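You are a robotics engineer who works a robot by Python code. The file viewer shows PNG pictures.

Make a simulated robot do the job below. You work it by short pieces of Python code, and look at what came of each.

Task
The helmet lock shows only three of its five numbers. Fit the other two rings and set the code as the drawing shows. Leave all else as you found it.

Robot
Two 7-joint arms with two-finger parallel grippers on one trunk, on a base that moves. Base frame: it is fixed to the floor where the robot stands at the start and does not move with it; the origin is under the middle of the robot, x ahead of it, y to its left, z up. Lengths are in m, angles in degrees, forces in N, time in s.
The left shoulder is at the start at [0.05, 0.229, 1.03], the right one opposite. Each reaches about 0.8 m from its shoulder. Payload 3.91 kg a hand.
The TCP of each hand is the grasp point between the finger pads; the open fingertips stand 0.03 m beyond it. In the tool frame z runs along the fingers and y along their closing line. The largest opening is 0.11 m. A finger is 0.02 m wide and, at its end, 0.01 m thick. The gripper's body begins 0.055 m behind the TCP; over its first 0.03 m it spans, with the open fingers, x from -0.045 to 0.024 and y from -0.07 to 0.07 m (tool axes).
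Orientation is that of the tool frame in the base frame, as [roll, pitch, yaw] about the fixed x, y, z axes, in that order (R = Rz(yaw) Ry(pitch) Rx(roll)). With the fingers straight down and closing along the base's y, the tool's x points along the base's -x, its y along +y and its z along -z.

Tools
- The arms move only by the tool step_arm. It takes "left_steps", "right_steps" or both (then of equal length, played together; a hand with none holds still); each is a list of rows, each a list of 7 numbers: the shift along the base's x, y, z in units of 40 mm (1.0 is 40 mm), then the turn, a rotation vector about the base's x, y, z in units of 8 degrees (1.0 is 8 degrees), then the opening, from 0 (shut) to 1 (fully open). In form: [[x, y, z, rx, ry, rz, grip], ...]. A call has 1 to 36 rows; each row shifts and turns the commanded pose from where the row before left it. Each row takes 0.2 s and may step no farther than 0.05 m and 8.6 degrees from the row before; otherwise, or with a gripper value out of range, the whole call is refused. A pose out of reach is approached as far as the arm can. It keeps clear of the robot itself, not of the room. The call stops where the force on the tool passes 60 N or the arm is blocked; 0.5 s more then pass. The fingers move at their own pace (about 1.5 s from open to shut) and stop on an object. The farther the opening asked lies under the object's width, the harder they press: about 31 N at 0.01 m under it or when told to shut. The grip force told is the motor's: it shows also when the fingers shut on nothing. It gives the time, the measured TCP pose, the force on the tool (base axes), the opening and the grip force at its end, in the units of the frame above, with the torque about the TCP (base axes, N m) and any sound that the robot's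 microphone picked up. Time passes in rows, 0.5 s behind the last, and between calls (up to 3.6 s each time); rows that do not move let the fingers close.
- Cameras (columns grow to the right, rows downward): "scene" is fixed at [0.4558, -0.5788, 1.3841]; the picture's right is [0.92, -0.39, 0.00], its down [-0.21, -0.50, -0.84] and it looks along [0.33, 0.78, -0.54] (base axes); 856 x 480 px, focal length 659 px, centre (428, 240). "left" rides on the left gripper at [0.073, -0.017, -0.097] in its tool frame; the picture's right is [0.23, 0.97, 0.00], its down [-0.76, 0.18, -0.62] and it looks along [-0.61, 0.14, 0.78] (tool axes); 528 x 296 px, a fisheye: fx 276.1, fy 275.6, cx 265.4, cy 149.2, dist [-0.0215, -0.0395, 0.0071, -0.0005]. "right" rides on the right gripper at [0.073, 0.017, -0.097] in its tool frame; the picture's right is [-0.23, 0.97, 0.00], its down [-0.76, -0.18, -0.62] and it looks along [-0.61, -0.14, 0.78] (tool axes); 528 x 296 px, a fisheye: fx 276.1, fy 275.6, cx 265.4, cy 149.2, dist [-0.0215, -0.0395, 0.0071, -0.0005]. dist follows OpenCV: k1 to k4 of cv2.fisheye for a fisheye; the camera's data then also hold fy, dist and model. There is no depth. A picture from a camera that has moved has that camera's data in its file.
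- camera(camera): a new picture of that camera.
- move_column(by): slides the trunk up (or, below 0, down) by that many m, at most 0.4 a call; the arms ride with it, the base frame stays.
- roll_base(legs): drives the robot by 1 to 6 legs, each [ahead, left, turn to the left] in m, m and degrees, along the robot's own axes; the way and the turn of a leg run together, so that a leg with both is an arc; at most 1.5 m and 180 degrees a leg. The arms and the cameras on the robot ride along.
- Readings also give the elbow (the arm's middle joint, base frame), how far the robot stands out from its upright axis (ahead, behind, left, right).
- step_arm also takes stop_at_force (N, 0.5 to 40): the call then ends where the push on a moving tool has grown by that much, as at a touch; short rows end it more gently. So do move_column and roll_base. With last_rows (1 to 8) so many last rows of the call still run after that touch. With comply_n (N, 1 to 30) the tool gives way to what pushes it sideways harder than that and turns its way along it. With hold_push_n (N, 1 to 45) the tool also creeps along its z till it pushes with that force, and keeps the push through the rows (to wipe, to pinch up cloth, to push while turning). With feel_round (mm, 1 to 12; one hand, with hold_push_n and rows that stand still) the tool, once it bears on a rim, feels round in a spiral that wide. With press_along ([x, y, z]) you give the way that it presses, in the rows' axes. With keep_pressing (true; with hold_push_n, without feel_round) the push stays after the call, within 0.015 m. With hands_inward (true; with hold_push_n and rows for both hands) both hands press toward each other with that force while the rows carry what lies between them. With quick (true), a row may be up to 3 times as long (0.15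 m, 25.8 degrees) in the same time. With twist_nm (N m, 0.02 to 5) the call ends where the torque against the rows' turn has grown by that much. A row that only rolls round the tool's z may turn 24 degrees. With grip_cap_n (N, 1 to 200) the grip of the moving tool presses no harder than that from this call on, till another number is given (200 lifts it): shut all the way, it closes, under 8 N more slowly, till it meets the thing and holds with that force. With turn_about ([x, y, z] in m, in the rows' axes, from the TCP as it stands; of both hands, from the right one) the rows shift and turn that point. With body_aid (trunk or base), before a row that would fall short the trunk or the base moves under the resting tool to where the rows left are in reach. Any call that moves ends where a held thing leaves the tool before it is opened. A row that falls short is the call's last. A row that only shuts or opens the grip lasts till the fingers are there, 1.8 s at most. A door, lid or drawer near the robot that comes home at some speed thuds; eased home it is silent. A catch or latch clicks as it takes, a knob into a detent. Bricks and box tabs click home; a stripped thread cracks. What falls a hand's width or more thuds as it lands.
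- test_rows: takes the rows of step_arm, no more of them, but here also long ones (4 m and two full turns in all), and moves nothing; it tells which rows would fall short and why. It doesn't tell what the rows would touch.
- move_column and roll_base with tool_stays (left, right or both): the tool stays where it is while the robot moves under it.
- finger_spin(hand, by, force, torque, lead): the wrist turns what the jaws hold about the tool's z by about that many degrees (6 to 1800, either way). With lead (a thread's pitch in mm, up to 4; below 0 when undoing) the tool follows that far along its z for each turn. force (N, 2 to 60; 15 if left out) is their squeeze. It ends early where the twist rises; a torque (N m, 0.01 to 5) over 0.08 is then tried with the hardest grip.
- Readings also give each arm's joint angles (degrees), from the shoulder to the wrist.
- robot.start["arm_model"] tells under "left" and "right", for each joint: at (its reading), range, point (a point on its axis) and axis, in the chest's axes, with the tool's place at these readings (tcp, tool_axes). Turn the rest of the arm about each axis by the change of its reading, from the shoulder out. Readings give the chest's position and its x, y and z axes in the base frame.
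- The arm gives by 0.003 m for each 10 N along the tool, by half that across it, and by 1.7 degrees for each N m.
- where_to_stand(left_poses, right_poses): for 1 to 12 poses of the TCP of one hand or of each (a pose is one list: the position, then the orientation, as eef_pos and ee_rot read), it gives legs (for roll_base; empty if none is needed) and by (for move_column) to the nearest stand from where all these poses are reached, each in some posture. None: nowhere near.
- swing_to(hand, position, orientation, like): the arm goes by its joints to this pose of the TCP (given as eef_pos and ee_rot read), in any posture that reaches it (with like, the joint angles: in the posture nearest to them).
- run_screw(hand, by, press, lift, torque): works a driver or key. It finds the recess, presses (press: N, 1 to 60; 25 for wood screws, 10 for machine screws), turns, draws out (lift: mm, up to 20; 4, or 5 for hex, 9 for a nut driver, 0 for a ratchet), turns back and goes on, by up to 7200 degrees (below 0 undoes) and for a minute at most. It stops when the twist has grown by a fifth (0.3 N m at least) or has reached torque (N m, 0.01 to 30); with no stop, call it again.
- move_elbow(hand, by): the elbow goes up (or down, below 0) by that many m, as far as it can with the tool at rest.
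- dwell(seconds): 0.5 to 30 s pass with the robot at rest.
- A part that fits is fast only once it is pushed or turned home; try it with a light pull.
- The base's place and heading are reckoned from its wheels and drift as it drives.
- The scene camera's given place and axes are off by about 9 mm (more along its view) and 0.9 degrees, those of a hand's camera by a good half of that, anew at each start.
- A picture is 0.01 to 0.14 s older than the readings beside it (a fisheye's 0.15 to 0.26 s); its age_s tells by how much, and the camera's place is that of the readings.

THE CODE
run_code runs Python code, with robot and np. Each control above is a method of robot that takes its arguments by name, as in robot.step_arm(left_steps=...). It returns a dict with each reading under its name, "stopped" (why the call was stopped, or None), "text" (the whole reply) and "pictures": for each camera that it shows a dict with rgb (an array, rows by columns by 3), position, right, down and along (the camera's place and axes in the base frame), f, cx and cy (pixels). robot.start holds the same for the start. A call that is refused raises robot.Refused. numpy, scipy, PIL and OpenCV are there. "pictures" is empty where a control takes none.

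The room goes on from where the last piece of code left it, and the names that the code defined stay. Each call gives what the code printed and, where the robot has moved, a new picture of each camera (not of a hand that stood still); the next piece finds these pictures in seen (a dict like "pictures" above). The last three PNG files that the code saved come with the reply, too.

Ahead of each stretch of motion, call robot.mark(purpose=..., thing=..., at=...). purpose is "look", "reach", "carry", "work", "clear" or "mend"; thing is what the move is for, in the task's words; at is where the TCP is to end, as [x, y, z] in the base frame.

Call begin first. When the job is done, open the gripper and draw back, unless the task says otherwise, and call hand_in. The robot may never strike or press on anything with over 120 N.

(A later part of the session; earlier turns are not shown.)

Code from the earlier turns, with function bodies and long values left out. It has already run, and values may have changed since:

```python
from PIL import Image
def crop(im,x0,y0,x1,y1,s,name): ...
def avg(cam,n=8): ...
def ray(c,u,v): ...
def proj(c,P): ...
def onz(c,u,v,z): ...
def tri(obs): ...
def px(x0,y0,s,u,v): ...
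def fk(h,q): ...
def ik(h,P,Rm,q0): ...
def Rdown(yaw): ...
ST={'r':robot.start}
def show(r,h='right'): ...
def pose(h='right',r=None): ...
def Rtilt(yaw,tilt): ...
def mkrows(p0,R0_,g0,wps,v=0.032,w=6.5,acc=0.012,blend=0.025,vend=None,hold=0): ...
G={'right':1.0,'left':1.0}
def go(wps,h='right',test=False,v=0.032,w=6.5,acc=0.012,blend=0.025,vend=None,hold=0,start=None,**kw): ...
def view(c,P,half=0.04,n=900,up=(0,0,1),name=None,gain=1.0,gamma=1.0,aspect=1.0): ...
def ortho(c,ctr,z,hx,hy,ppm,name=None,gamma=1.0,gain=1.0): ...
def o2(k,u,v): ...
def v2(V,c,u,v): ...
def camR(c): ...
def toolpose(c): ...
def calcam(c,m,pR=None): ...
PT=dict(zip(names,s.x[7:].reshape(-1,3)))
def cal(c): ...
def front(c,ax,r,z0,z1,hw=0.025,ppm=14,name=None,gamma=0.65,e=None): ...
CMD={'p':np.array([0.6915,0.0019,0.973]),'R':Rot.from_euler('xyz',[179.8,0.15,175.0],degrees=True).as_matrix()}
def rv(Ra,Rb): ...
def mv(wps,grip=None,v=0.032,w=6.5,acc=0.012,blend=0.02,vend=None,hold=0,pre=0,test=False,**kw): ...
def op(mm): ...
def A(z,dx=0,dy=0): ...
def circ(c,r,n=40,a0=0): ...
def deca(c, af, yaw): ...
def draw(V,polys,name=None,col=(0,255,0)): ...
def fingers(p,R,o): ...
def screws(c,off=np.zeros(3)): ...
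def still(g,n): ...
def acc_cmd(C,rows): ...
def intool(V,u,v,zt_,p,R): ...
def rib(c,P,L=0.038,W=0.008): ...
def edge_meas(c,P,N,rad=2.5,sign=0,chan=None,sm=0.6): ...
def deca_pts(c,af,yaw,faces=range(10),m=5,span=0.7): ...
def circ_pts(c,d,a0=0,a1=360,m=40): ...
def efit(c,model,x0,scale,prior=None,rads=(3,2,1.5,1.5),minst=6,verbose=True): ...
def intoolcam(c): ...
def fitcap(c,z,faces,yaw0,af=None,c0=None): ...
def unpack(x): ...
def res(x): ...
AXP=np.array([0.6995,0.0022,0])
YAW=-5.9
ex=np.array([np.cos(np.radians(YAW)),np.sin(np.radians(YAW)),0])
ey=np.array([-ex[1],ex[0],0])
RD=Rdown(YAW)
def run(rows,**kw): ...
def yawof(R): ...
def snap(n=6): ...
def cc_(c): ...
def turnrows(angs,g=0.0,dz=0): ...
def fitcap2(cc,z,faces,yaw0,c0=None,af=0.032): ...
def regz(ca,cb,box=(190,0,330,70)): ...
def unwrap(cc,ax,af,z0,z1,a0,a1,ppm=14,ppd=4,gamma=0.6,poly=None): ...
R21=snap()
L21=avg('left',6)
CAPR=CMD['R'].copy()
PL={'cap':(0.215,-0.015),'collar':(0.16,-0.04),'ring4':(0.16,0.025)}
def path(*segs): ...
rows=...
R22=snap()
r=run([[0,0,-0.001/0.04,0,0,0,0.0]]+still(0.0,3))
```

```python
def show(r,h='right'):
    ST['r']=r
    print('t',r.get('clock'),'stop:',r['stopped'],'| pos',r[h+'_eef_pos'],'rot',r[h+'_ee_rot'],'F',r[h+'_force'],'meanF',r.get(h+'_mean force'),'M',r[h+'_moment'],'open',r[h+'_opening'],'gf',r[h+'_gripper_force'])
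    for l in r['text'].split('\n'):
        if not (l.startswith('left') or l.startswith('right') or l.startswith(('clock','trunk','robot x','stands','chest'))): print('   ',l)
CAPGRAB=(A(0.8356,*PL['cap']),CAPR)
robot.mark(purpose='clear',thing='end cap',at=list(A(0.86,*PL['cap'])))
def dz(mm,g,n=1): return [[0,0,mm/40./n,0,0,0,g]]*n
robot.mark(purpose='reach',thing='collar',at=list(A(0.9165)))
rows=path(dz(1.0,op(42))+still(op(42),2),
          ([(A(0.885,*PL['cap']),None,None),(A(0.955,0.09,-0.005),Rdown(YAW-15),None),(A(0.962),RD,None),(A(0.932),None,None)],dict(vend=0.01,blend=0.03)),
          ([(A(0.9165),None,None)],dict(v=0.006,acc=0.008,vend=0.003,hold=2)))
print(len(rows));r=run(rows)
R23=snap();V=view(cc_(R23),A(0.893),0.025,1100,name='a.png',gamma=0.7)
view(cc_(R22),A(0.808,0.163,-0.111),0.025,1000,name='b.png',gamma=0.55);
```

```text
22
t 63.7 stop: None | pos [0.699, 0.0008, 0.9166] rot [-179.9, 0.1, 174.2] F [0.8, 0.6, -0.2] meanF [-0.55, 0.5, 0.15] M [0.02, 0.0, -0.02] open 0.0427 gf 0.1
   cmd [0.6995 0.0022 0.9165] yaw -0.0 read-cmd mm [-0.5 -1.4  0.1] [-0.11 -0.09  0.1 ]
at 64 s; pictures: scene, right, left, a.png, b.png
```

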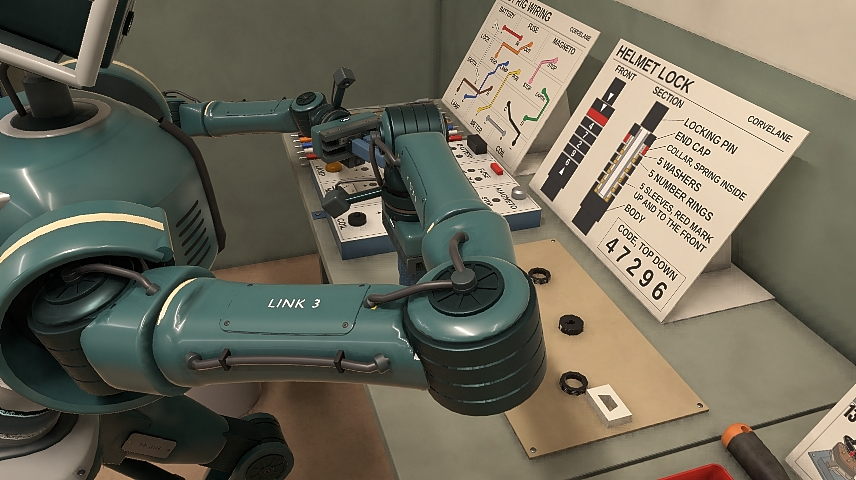

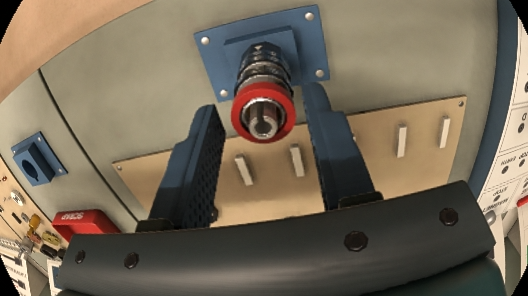

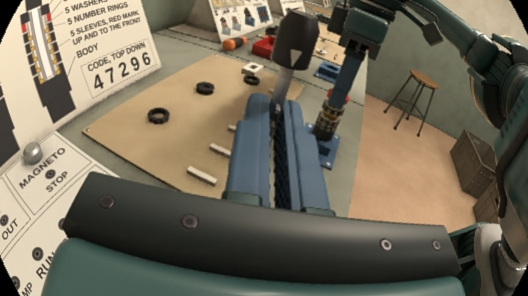

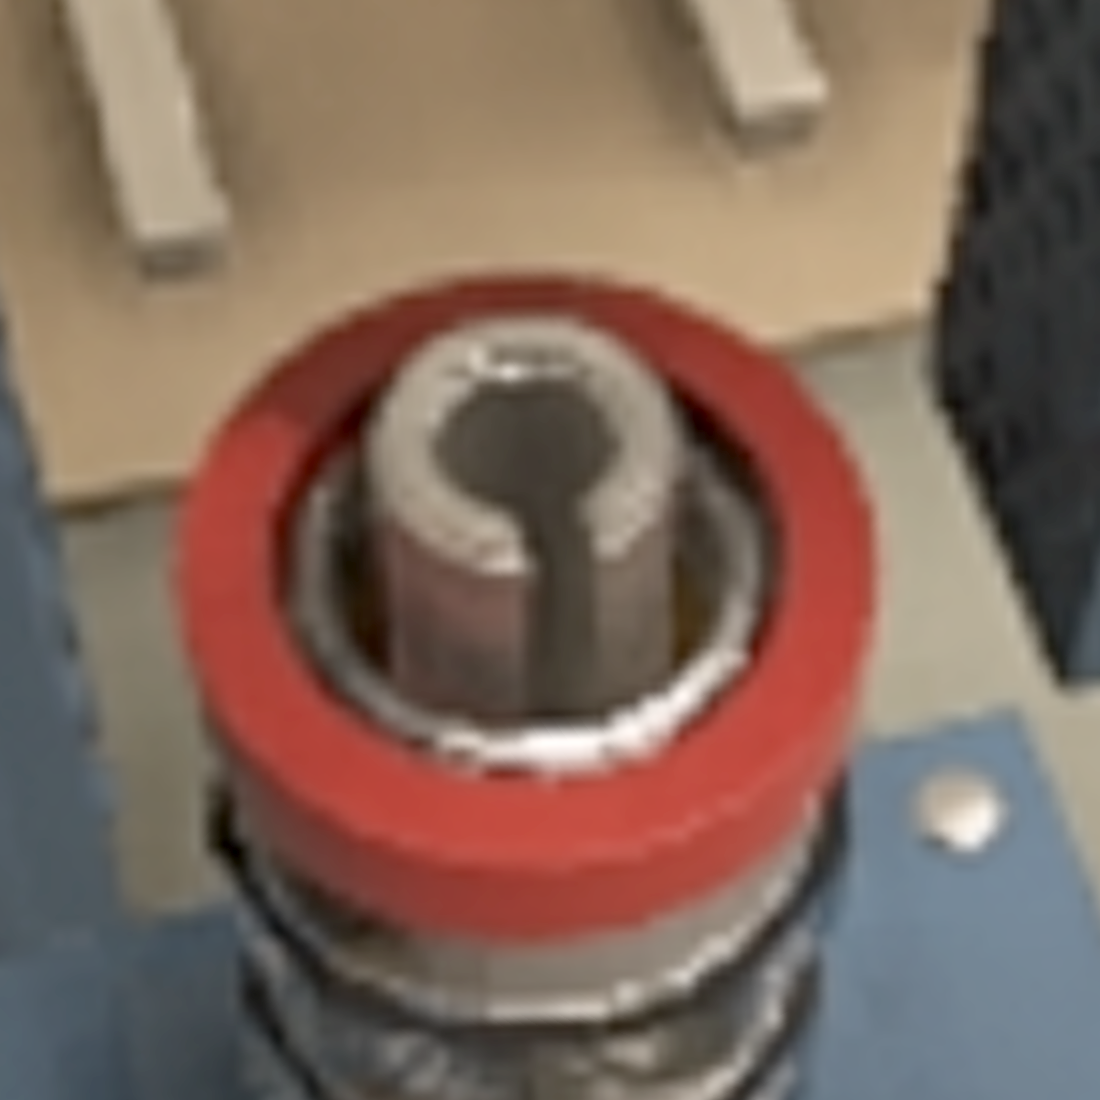

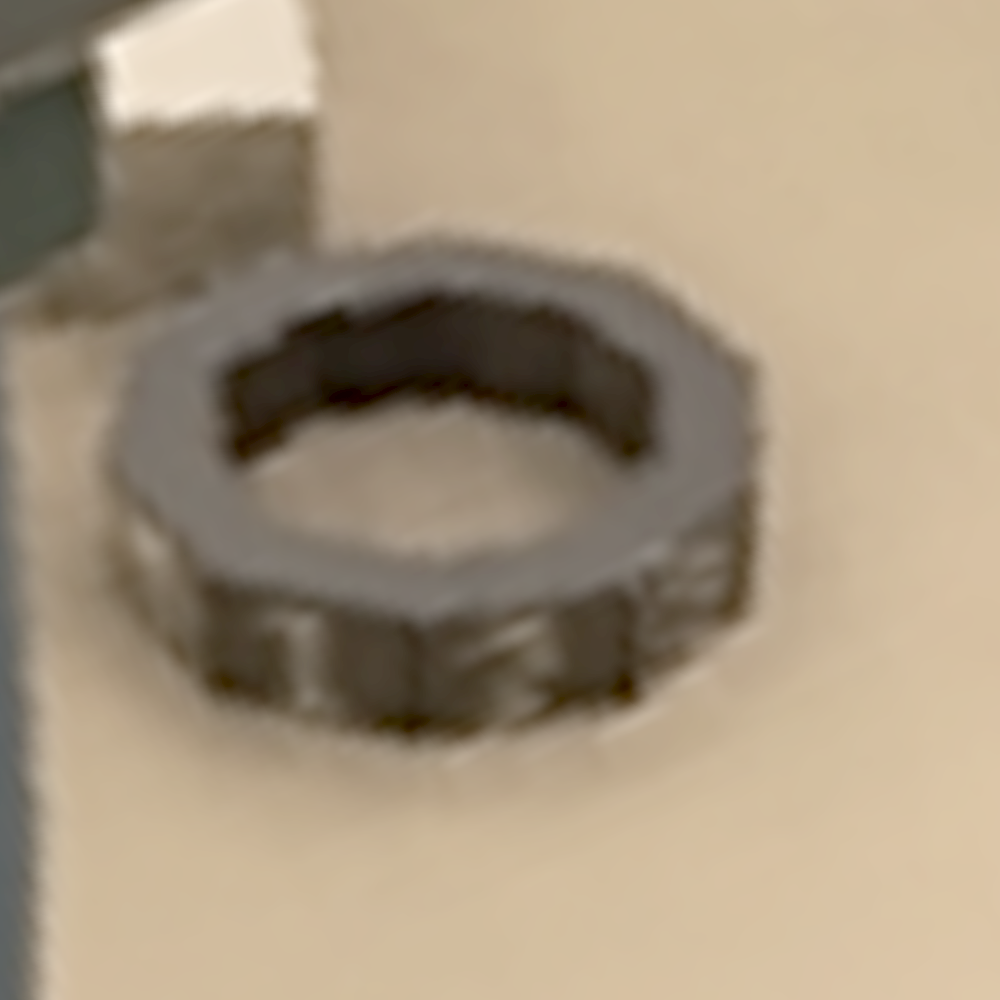

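```python
R23=snap(8);c=cc_(R23)
def scr(c):
    sc=screws(c);d=np.array([(v-PT[k])[:2]*1000 for k,v in sc.items()]);print('screws',{k:((v-PT[k])[:2]*1000).round(1).tolist() for k,v in sc.items()},d.mean(0).round(2) if len(d) else None);return d
scr(c)
RED=[1,-.5,-.5]
def rel(x): d=np.r_[x[:2],0]-AXP;return np.array([d@ex,d@ey])*1000
def fitcirc(c,z,d,arcs,sign,chan=None,c0=None,fixd=False,rads=(3,2,1.5,1.5),minst=6):
    c0=AXP if c0 is None else c0
    def model(x): return [(*circ_pts([x[0],x[1],z],x[2],a0,a1,int(abs(a1-a0)/8)+2),sign,chan) for a0,a1 in arcs]
    return efit(c,model,[c0[0],c0[1],d],[1e-3]*3,prior=[.01,.01,1e-6 if fixd else .005],rads=rads,minst=minst)
x=fitcirc(c,0.893,0.032,[(-115,85)],-1,RED);print('collar',rel(x),x[2])
xt=fitcirc(c,0.9023,0.0135,[(-110,85)],1,RED);print('tube',rel(xt),xt[2])
o=ortho(c,AXP,0.9023,0.02,0.02,26,gamma=0.7)
draw(o,[circ([xt[0],xt[1],0.9023],xt[2]/2),np.array([[xt[0],xt[1],0.9023],np.array([xt[0],xt[1],0.9023])-0.012*ex])],'a.png')
o=ortho(c,AXP,0.893,0.02,0.02,26,gamma=0.7)
draw(o,[circ([x[0],x[1],0.893],x[2]/2)],'b.png');
```

```text
screws {'bl': [0.3, 1.1], 'br': [0.3, 1.0], 'fl': [0.2, 1.3], 'fr': [0.1, 0.8]} [0.21 1.04]
  used 16 / 27 med|r| 0.07
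collar [0.1151 1.0219] 0.03188737227288896
  used 18 / 26 med|r| 0.34
tube [-2.9013  1.7758] 0.01817965898822253
at 64 s; pictures: a.png, b.png
```

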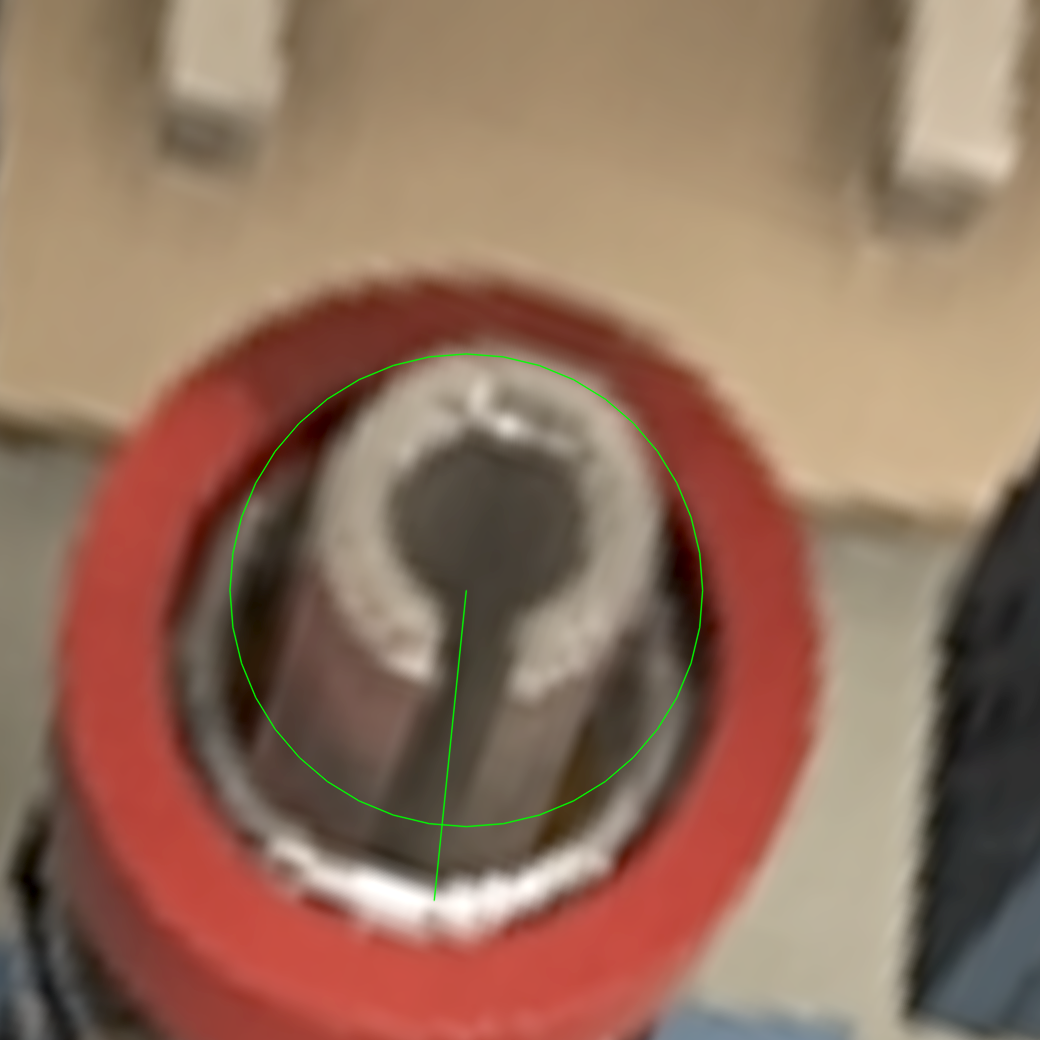

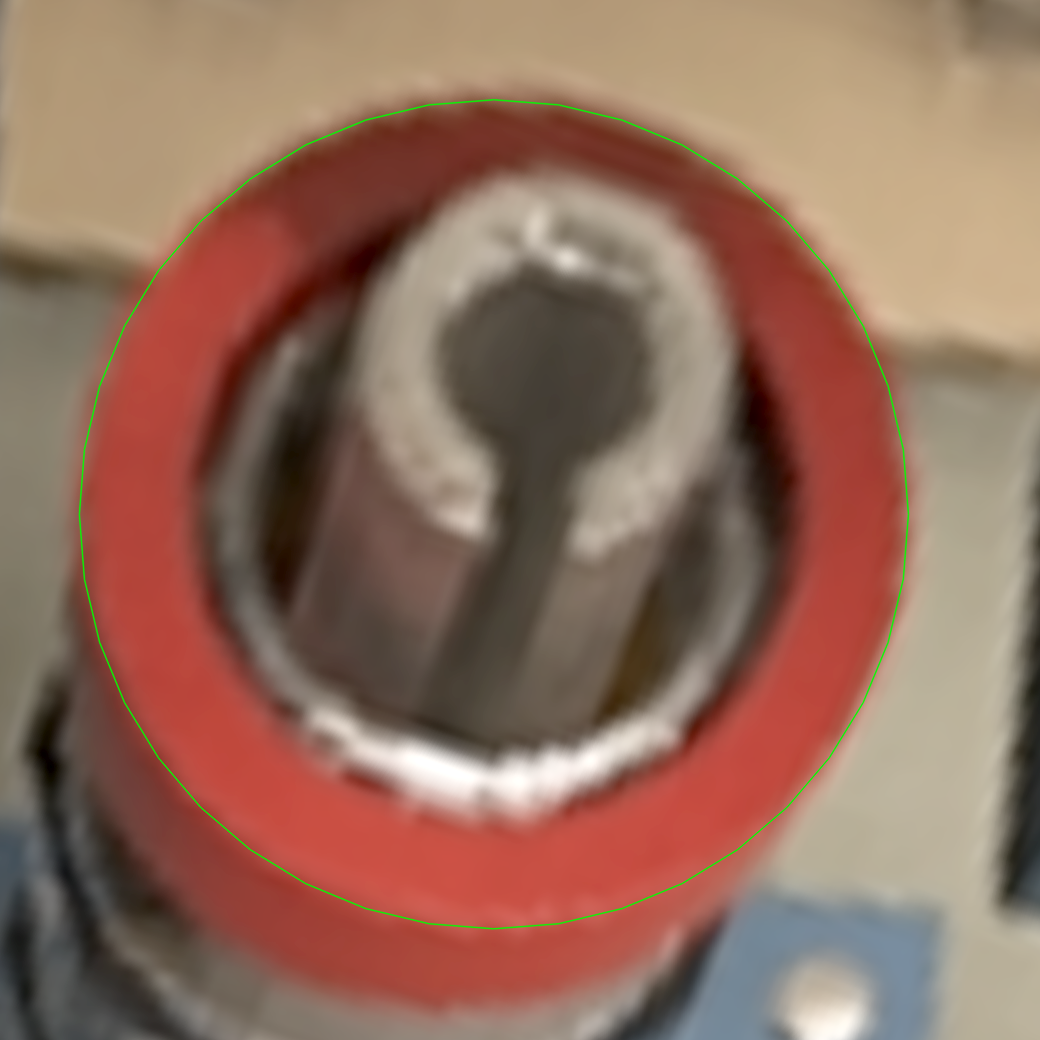

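```python
CMD['p']=CMD['p']+np.array([-0.0002,-0.001,0]);R23['cmd']=(CMD['p'].copy(),CMD['R'].copy())
CAPGRAB=(CAPGRAB[0]+np.array([-0.0002,-0.001,0]),CAPR)
r=run(path(([(A(0.9165),None,None)],dict(grip=op(38),hold=1)),still(0.0,4)),grip_cap_n=10)
R24=snap()
robot.mark(purpose='carry',thing='collar',at=list(A(0.8348,*PL['collar'])))
r=run(path(([(A(0.946),None,None)],dict(v=0.005,acc=0.003,hold=1))))
R25=snap()
ims=[view(cc_(R24),A(0.893),0.03,800,gamma=0.7)['rgb'],view(cc_(R25),A(0.905),0.03,800,gamma=0.7)['rgb']]
Image.fromarray(np.hstack(ims)).save('a.png')
scr(cc_(R24));
```

```text
t 65.7 stop: None | pos [0.7002, 0.0032, 0.9161] rot [-180.0, 0.1, 174.6] F [-0.8, 0.0, 0.4] meanF [-0.22, 0.01, 0.07] M [0.0, 0.01, 0.0] open 0.0311 gf 7.7
   cmd [0.6995 0.0022 0.9165] yaw -0.0 read-cmd mm [ 0.7  1.  -0.4] [-0.01 -0.1   0.5 ]
t 67.7 stop: None | pos [0.6994, 0.003, 0.9454] rot [-180.0, 0.2, 174.6] F [0.8, 0.2, 0.1] meanF None M [0.01, -0.01, 0.01] open 0.0311 gf 8.2
   cmd [0.6995 0.0022 0.946 ] yaw -0.0 read-cmd mm [-0.1  0.8 -0.6] [-0.02 -0.2   0.5 ]
screws {'bl': [-0.7, -0.9], 'br': [-1.4, -1.1], 'fl': [-0.7, -0.4], 'fr': [-1.3, -0.6]} [-1.   -0.74]
at 68 s; pictures: scene, right, a.png
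```

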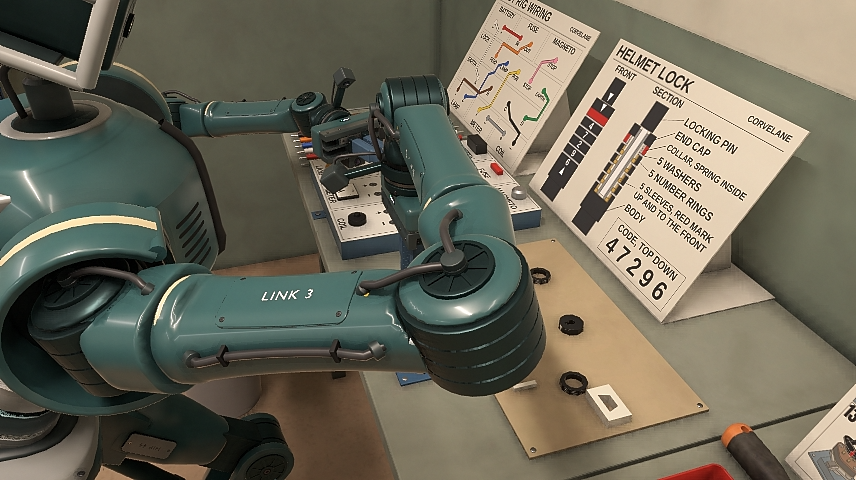

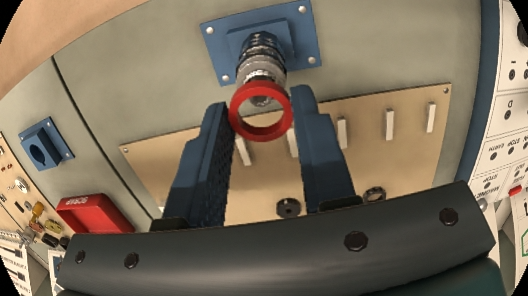

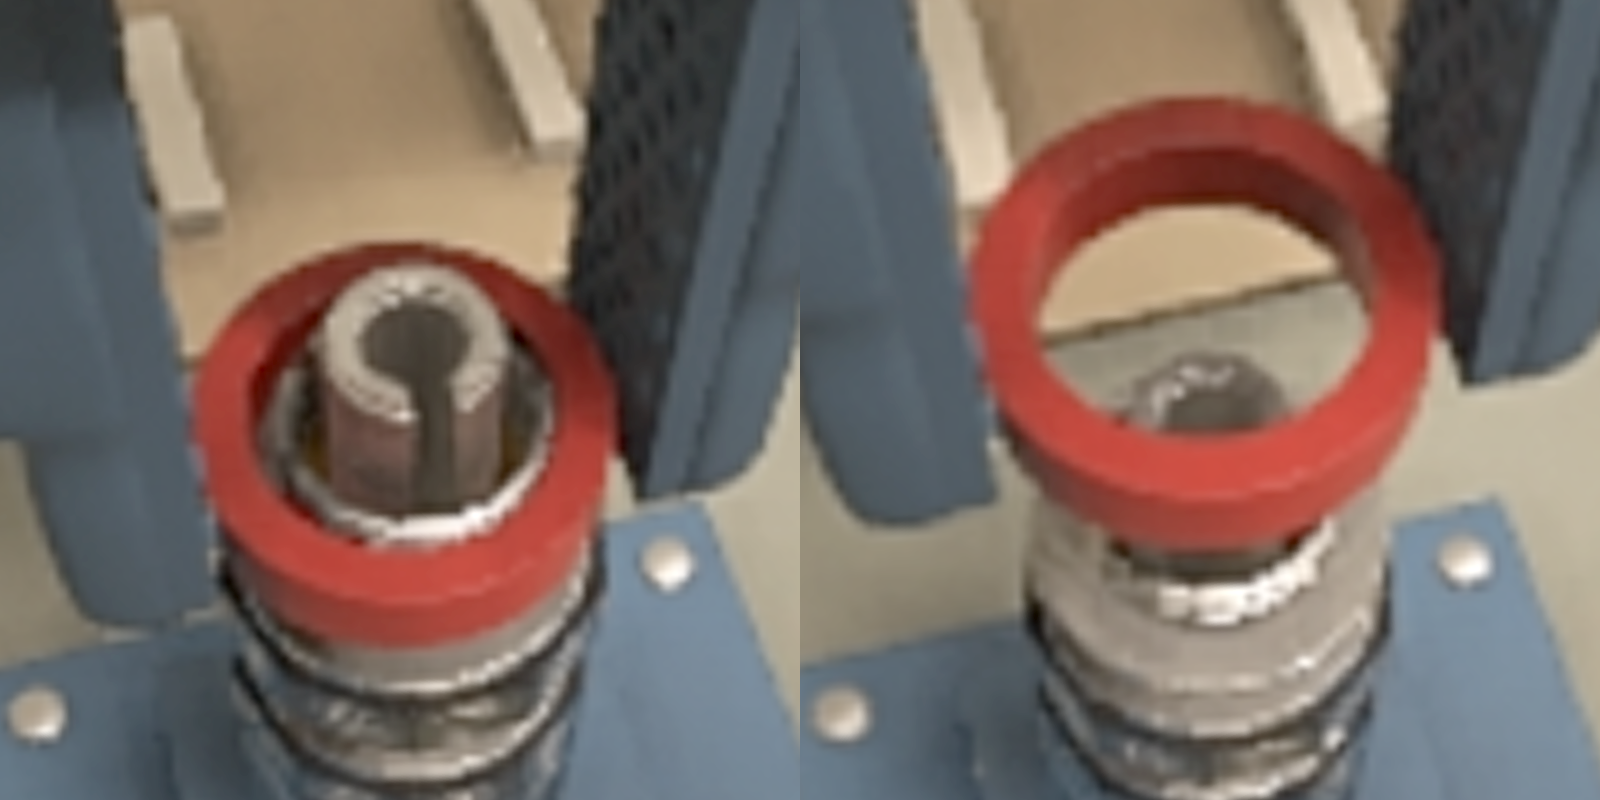

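```python
CMD['p']=CMD['p']+np.array([0.0005,0.0005,0])
rows=path(([(A(0.955,0.02,-0.005),None,None),(A(0.935,0.10,-0.025),None,None),(A(0.875,*PL['collar']),None,None),(A(0.842,*PL['collar']),None,None)],dict(vend=0.008,blend=0.03)),
          ([(A(0.834,*PL['collar']),None,None)],dict(v=0.002,acc=0.004,hold=3)))
print(len(rows));r=run(rows)
R26=snap();view(cc_(R26),A(0.81,*PL['collar']),0.04,900,name='a.png',gamma=0.7);
view(cc_(R26),A(0.808,0.163,-0.113),0.025,900,name='b.png',gamma=0.55);
```

```text
18
t 71.4 stop: None | pos [0.8539, -0.0537, 0.8358] rot [-180.0, 0.2, 174.6] F [-1.7, 0.2, 3.8] meanF [-1.09, 0.0, 4.24] M [0.01, 0.02, -0.02] open 0.0311 gf 7.8
   cmd [ 0.8545 -0.054   0.834 ] yaw -0.0 read-cmd mm [-0.6  0.3  1.8] [-0.02 -0.2   0.5 ]
at 71 s; pictures: scene, right, left, a.png, b.png
```

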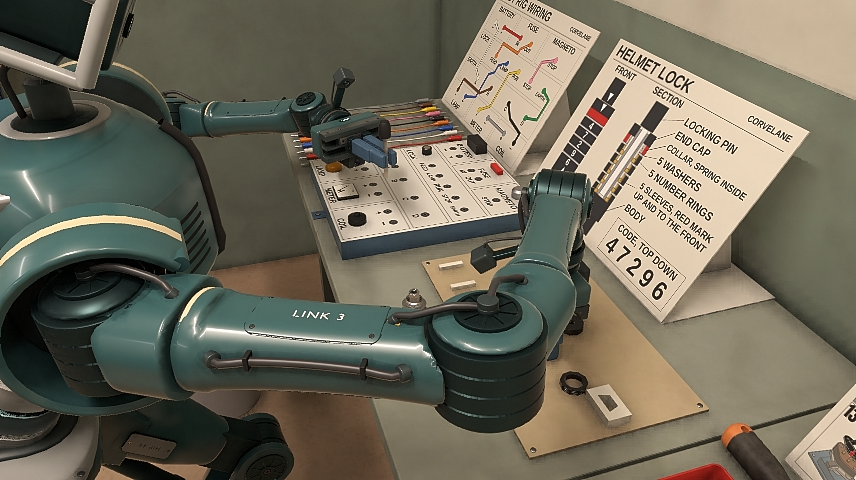

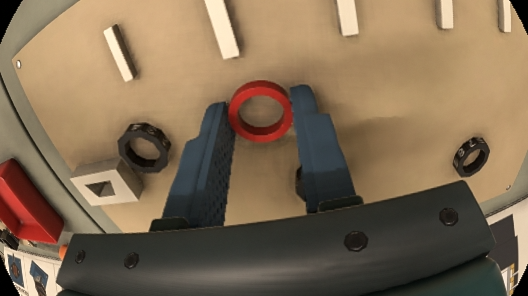

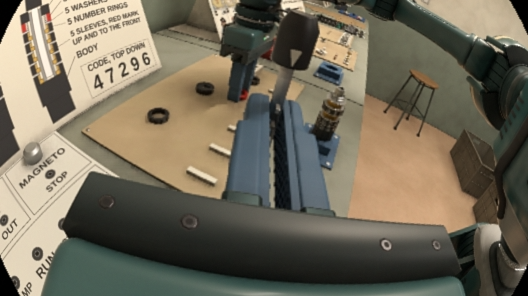

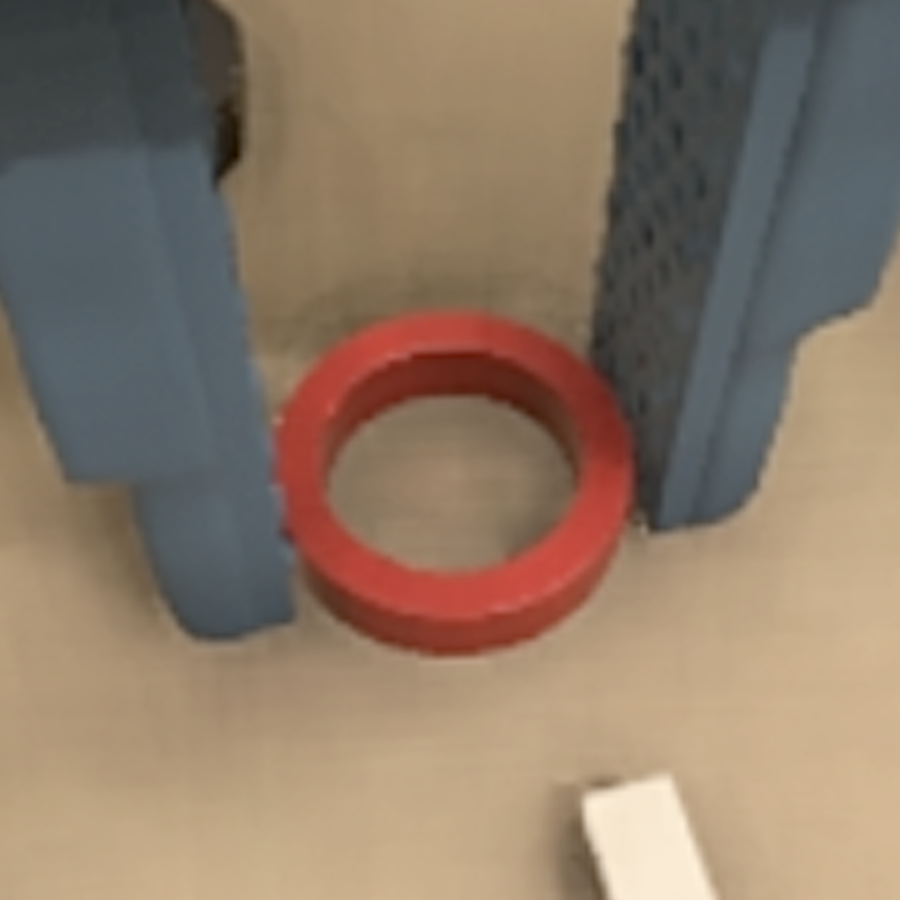

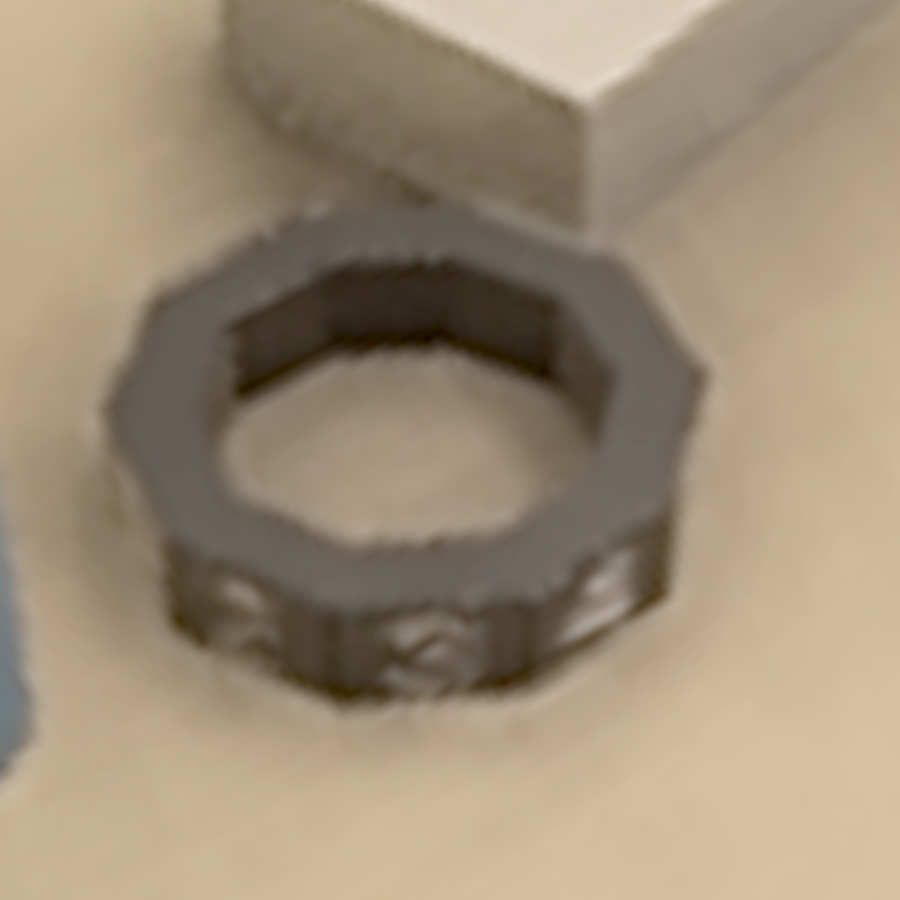

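```python
COLGRAB=A(0.8357,*PL['collar']);R26['cmd']=(COLGRAB.copy(),CMD['R'].copy())
robot.mark(purpose='reach',thing='top washer with spring',at=list(A(0.9105)))
rows=path(dz(1.7,op(41))+still(op(41),2),
          ([(A(0.885,*PL['collar']),None,None),(A(0.952,0.08,-0.015),None,None),(A(0.96),None,None),(A(0.93),None,None)],dict(vend=0.01,blend=0.03)),
          ([(A(0.9105),None,None)],dict(v=0.006,acc=0.008,vend=0.003,hold=2)))
print(len(rows));r=run(rows)
R27=snap();V=view(cc_(R27),A(0.888),0.025,1100,name='a.png',gamma=0.8);scr(cc_(R27))
ortho(cc_(R27),AXP,0.885,0.022,0.022,24,gamma=0.9,name='b.png');
```

```text
21
t 75.7 stop: None | pos [0.6981, 0.0025, 0.9098] rot [179.9, 0.0, 174.6] F [-0.2, 0.1, -0.1] meanF [0.27, 0.13, -0.17] M [-0.03, -0.03, -0.01] open 0.0413 gf 0.1
   cmd [0.6995 0.0022 0.9105] yaw -0.0 read-cmd mm [-1.4  0.3 -0.7] [ 0.1  -0.01  0.5 ]
screws {'bl': [-0.2, -0.5], 'br': [-0.9, -0.6], 'fl': [-0.3, 0.1], 'fr': [-0.9, -0.2]} [-0.55 -0.31]
at 76 s; pictures: scene, right, left, a.png, b.png
```

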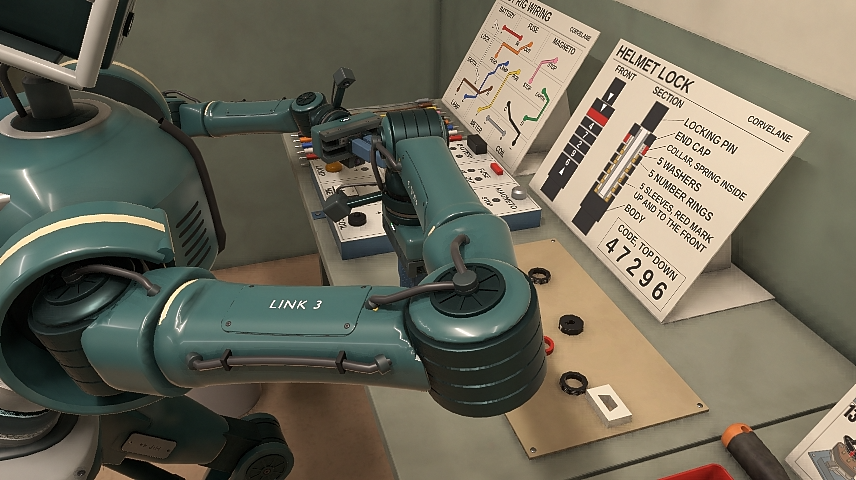

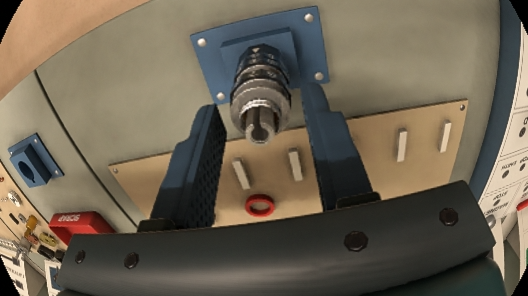

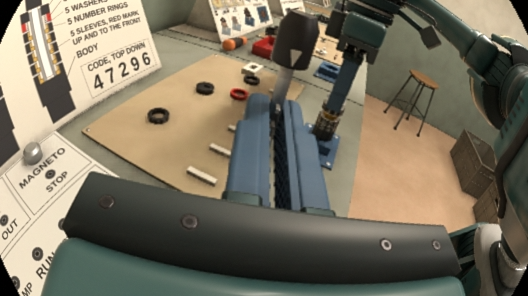

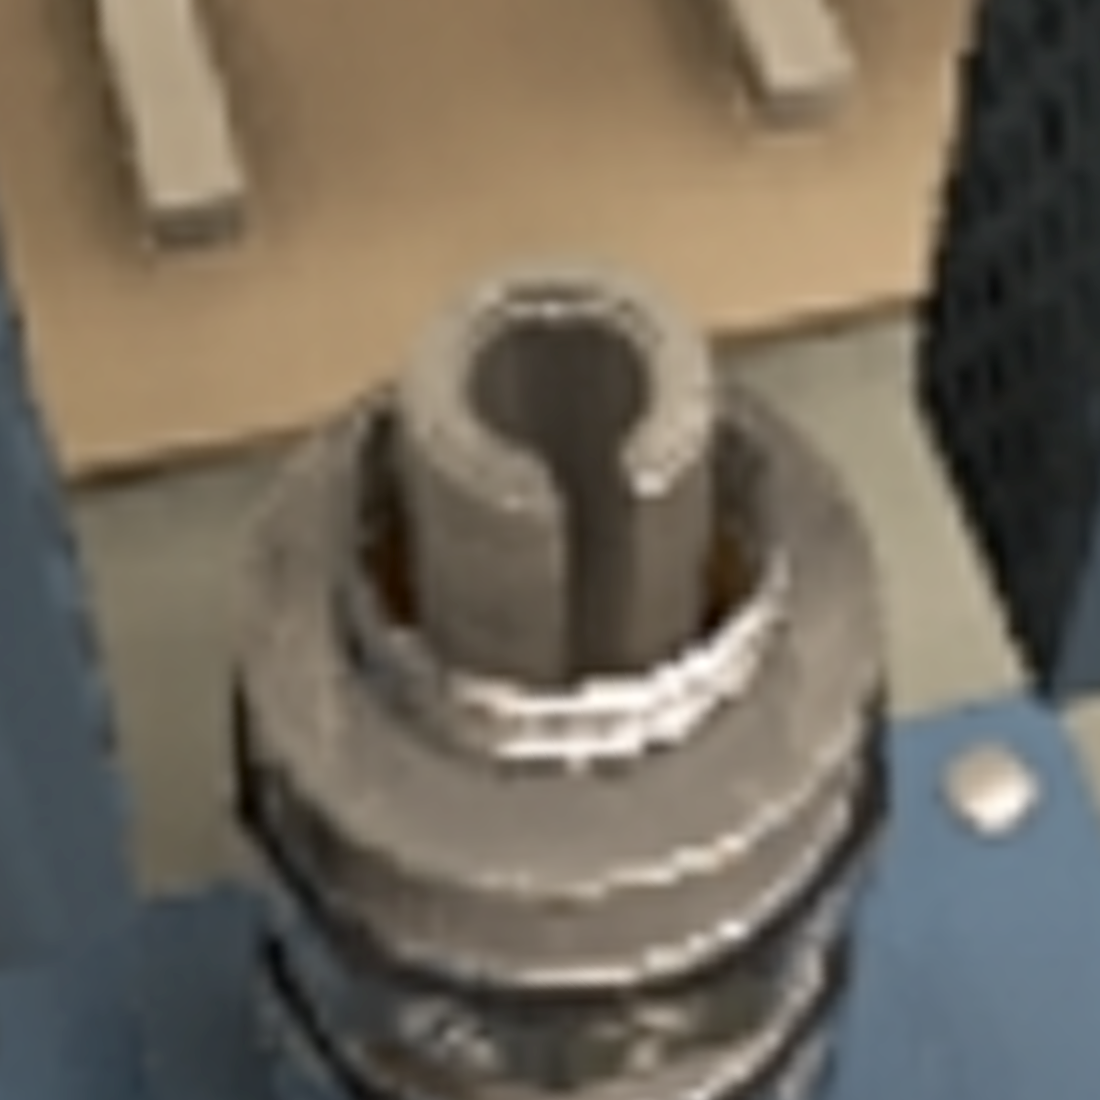

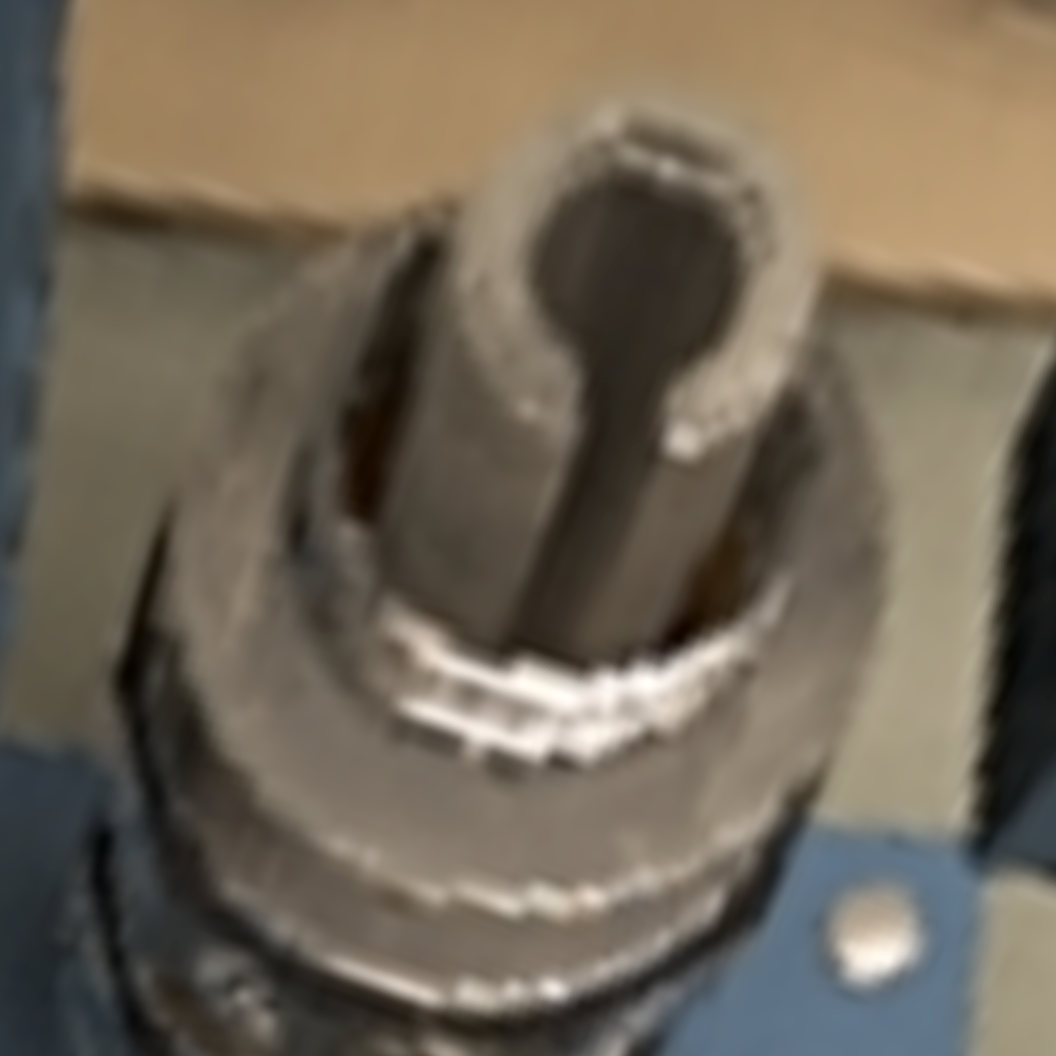

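```python
CMD['p']=CMD['p']+np.array([0.0004,0.0002,0]);CMD['R']=Rdown(YAW+0.45);R27['cmd']=(CMD['p'].copy(),CMD['R'].copy())
r=run(still(0.0,5),grip_cap_n=10)
R28=snap();scr(cc_(R28))
robot.mark(purpose='carry',thing='top washer with spring',at=[0.818,0.1036,0.8365])
r=run(path(([(CMD['p']+[0,0,0.030],None,None)],dict(v=0.004,acc=0.002,hold=2))))
R29=snap();L29=avg('left',6);scr(cc_(R29))
ims=[view(cc_(R28),A(0.885),0.028,800,gamma=0.8)['rgb'],view(cc_(R29),A(0.903),0.028,800,gamma=0.8)['rgb']]
Image.fromarray(np.hstack(ims)).save('a.png');crop(L29['rgb'],300,40,380,160,9,'b.png')
```

```text
t 77.9 stop: None | pos [0.6981, 0.0025, 0.9098] rot [179.9, 0.0, 174.6] F [0.1, -0.2, -1.1] meanF [0.06, 0.15, 0.01] M [0.0, 0.03, -0.01] open 0.0291 gf 8.1
   cmd [0.6999 0.0024 0.9105] yaw 0.45 read-cmd mm [-1.8  0.1 -0.7] [ 0.1  -0.01  0.05]
screws {'bl': [0.0, -0.1], 'br': [0.1, -0.4], 'fl': [-0.1, 0.1], 'fr': [-0.1, -0.3]} [-0.02 -0.17]
t 80.4 stop: None | pos [0.6996, 0.0009, 0.9407] rot [179.9, 0.0, 174.6] F [-0.3, -0.5, -1.1] meanF [0.13, 0.23, -0.12] M [0.03, -0.03, 0.01] open 0.0291 gf 9.1
   cmd [0.6999 0.0024 0.9405] yaw 0.45 read-cmd mm [-0.3 -1.5  0.2] [ 0.1  -0.01  0.05]
screws {'bl': [0.2, 0.2], 'br': [0.4, -0.1], 'fl': [0.2, 0.4], 'fr': [0.2, -0.1]} [0.22 0.13]
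at 80 s; pictures: scene, right, a.png, b.png
```

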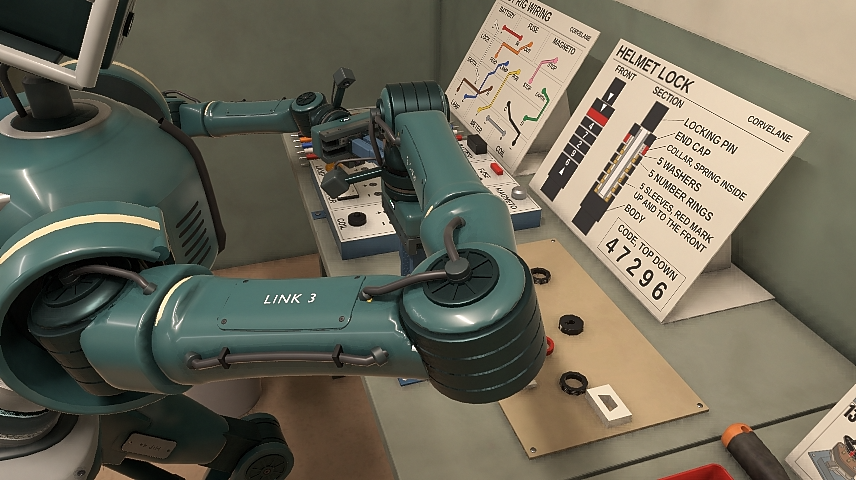

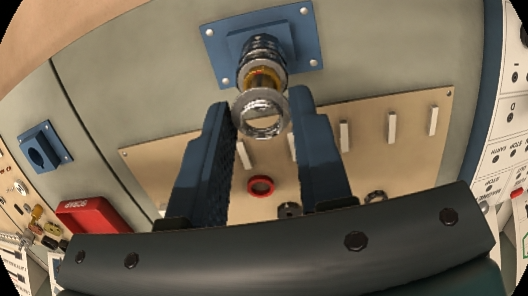

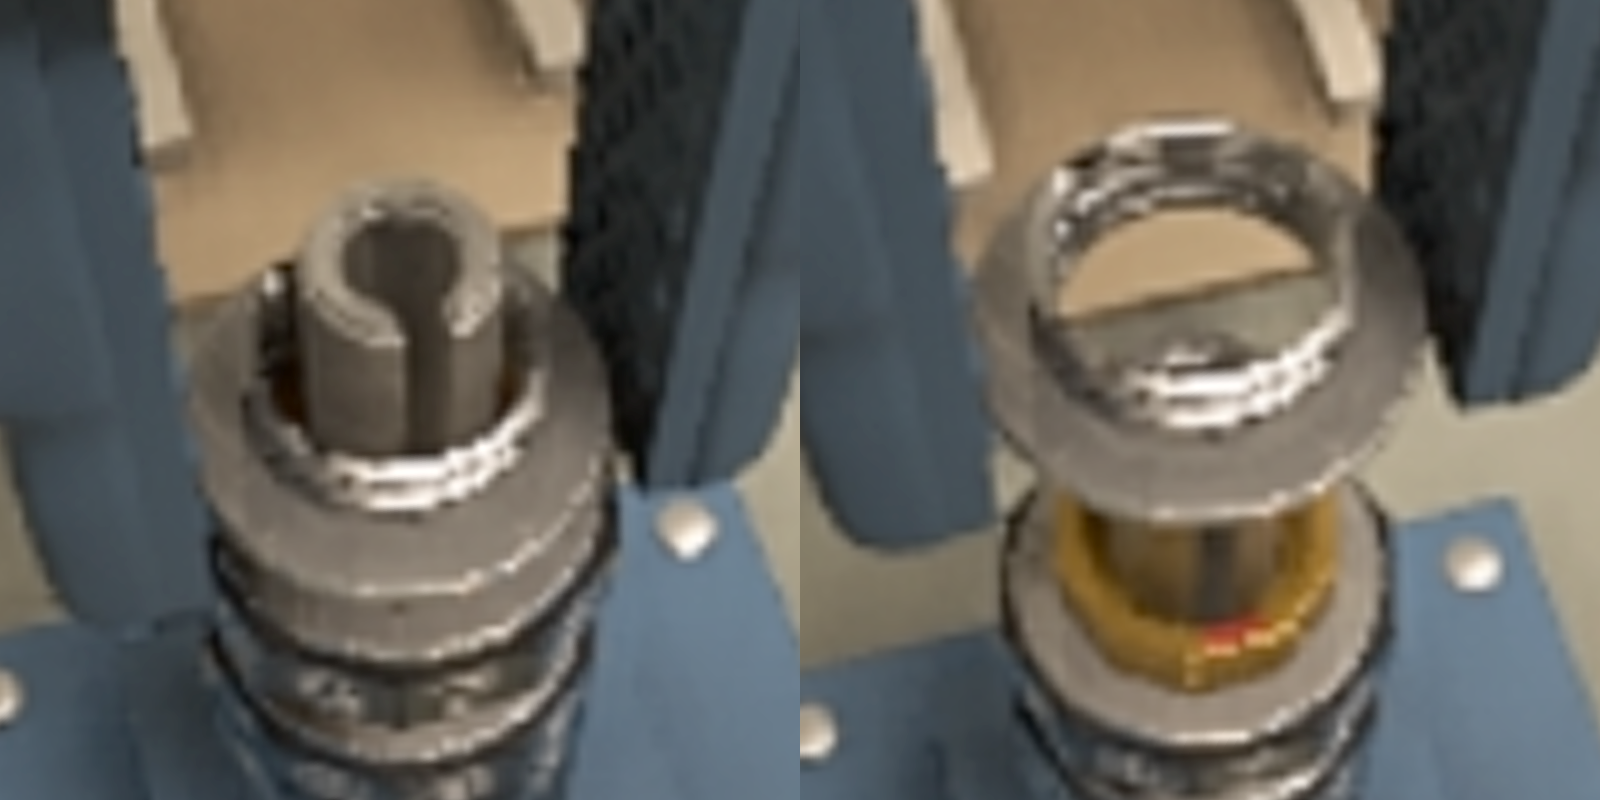

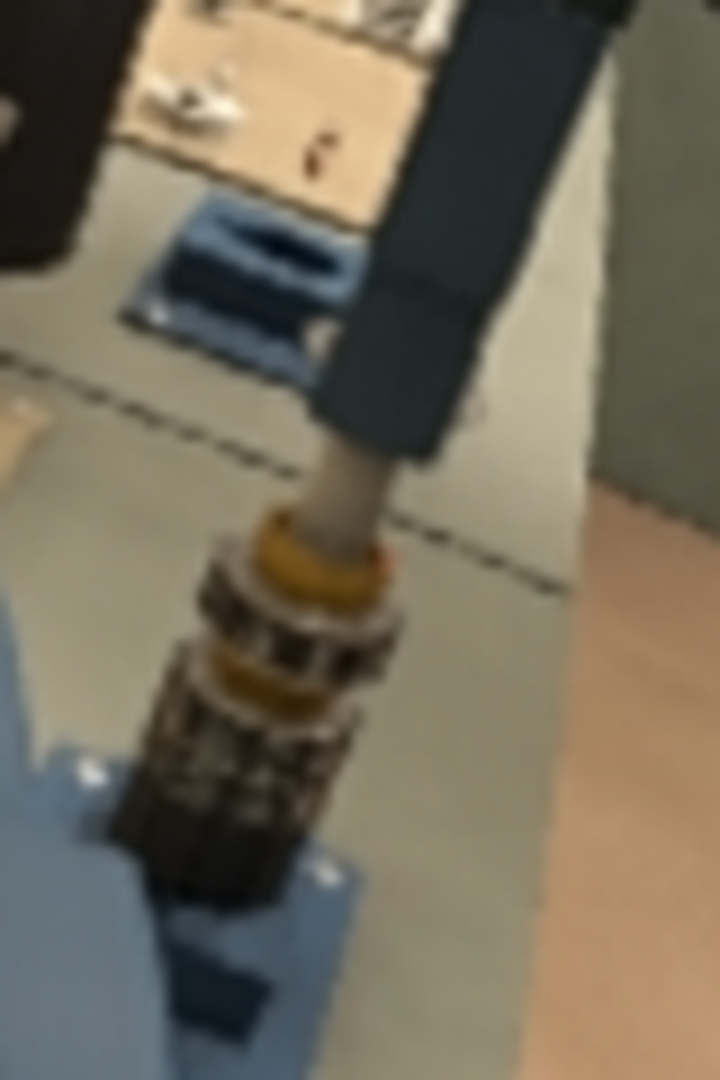

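```python
RIB2=np.array([0.8183,0.1036,0]);RIB3=np.array([0.813,0.0512,0])
def Z(P,z): return np.array([P[0],P[1],z])
rows=path(([(Z(AXP+0.2*(RIB2-AXP),0.946),RD,None),(Z(AXP+0.75*(RIB2-AXP),0.925),None,None),(Z(RIB2,0.875),None,None),(Z(RIB2,0.846),None,None)],dict(v=0.022,acc=0.006,vend=0.006,blend=0.035)),
          ([(Z(RIB2,0.8385),None,None)],dict(v=0.0025,acc=0.004,vend=0.002,hold=3)))
print(len(rows));r=run(rows)
R30=snap();ortho(cc_(R30),RIB2,0.8097,0.03,0.03,16,gamma=0.9,name='a.png');
view(cc_(R30),A(0.808,0.219,0.104),0.025,900,name='b.png',gamma=0.55);
```

```text
20
t 84.5 stop: None | pos [0.8185, 0.1032, 0.8378] rot [179.9, 0.1, 174.2] F [-0.1, 0.4, 1.4] meanF [0.06, -0.25, 0.6] M [0.01, -0.01, -0.04] open 0.0291 gf 8.8
   cmd [0.8183 0.1036 0.8385] yaw 0.0 read-cmd mm [ 0.2 -0.4 -0.7] [ 0.09 -0.11  0.1 ]
at 85 s; pictures: scene, right, a.png, b.png
```

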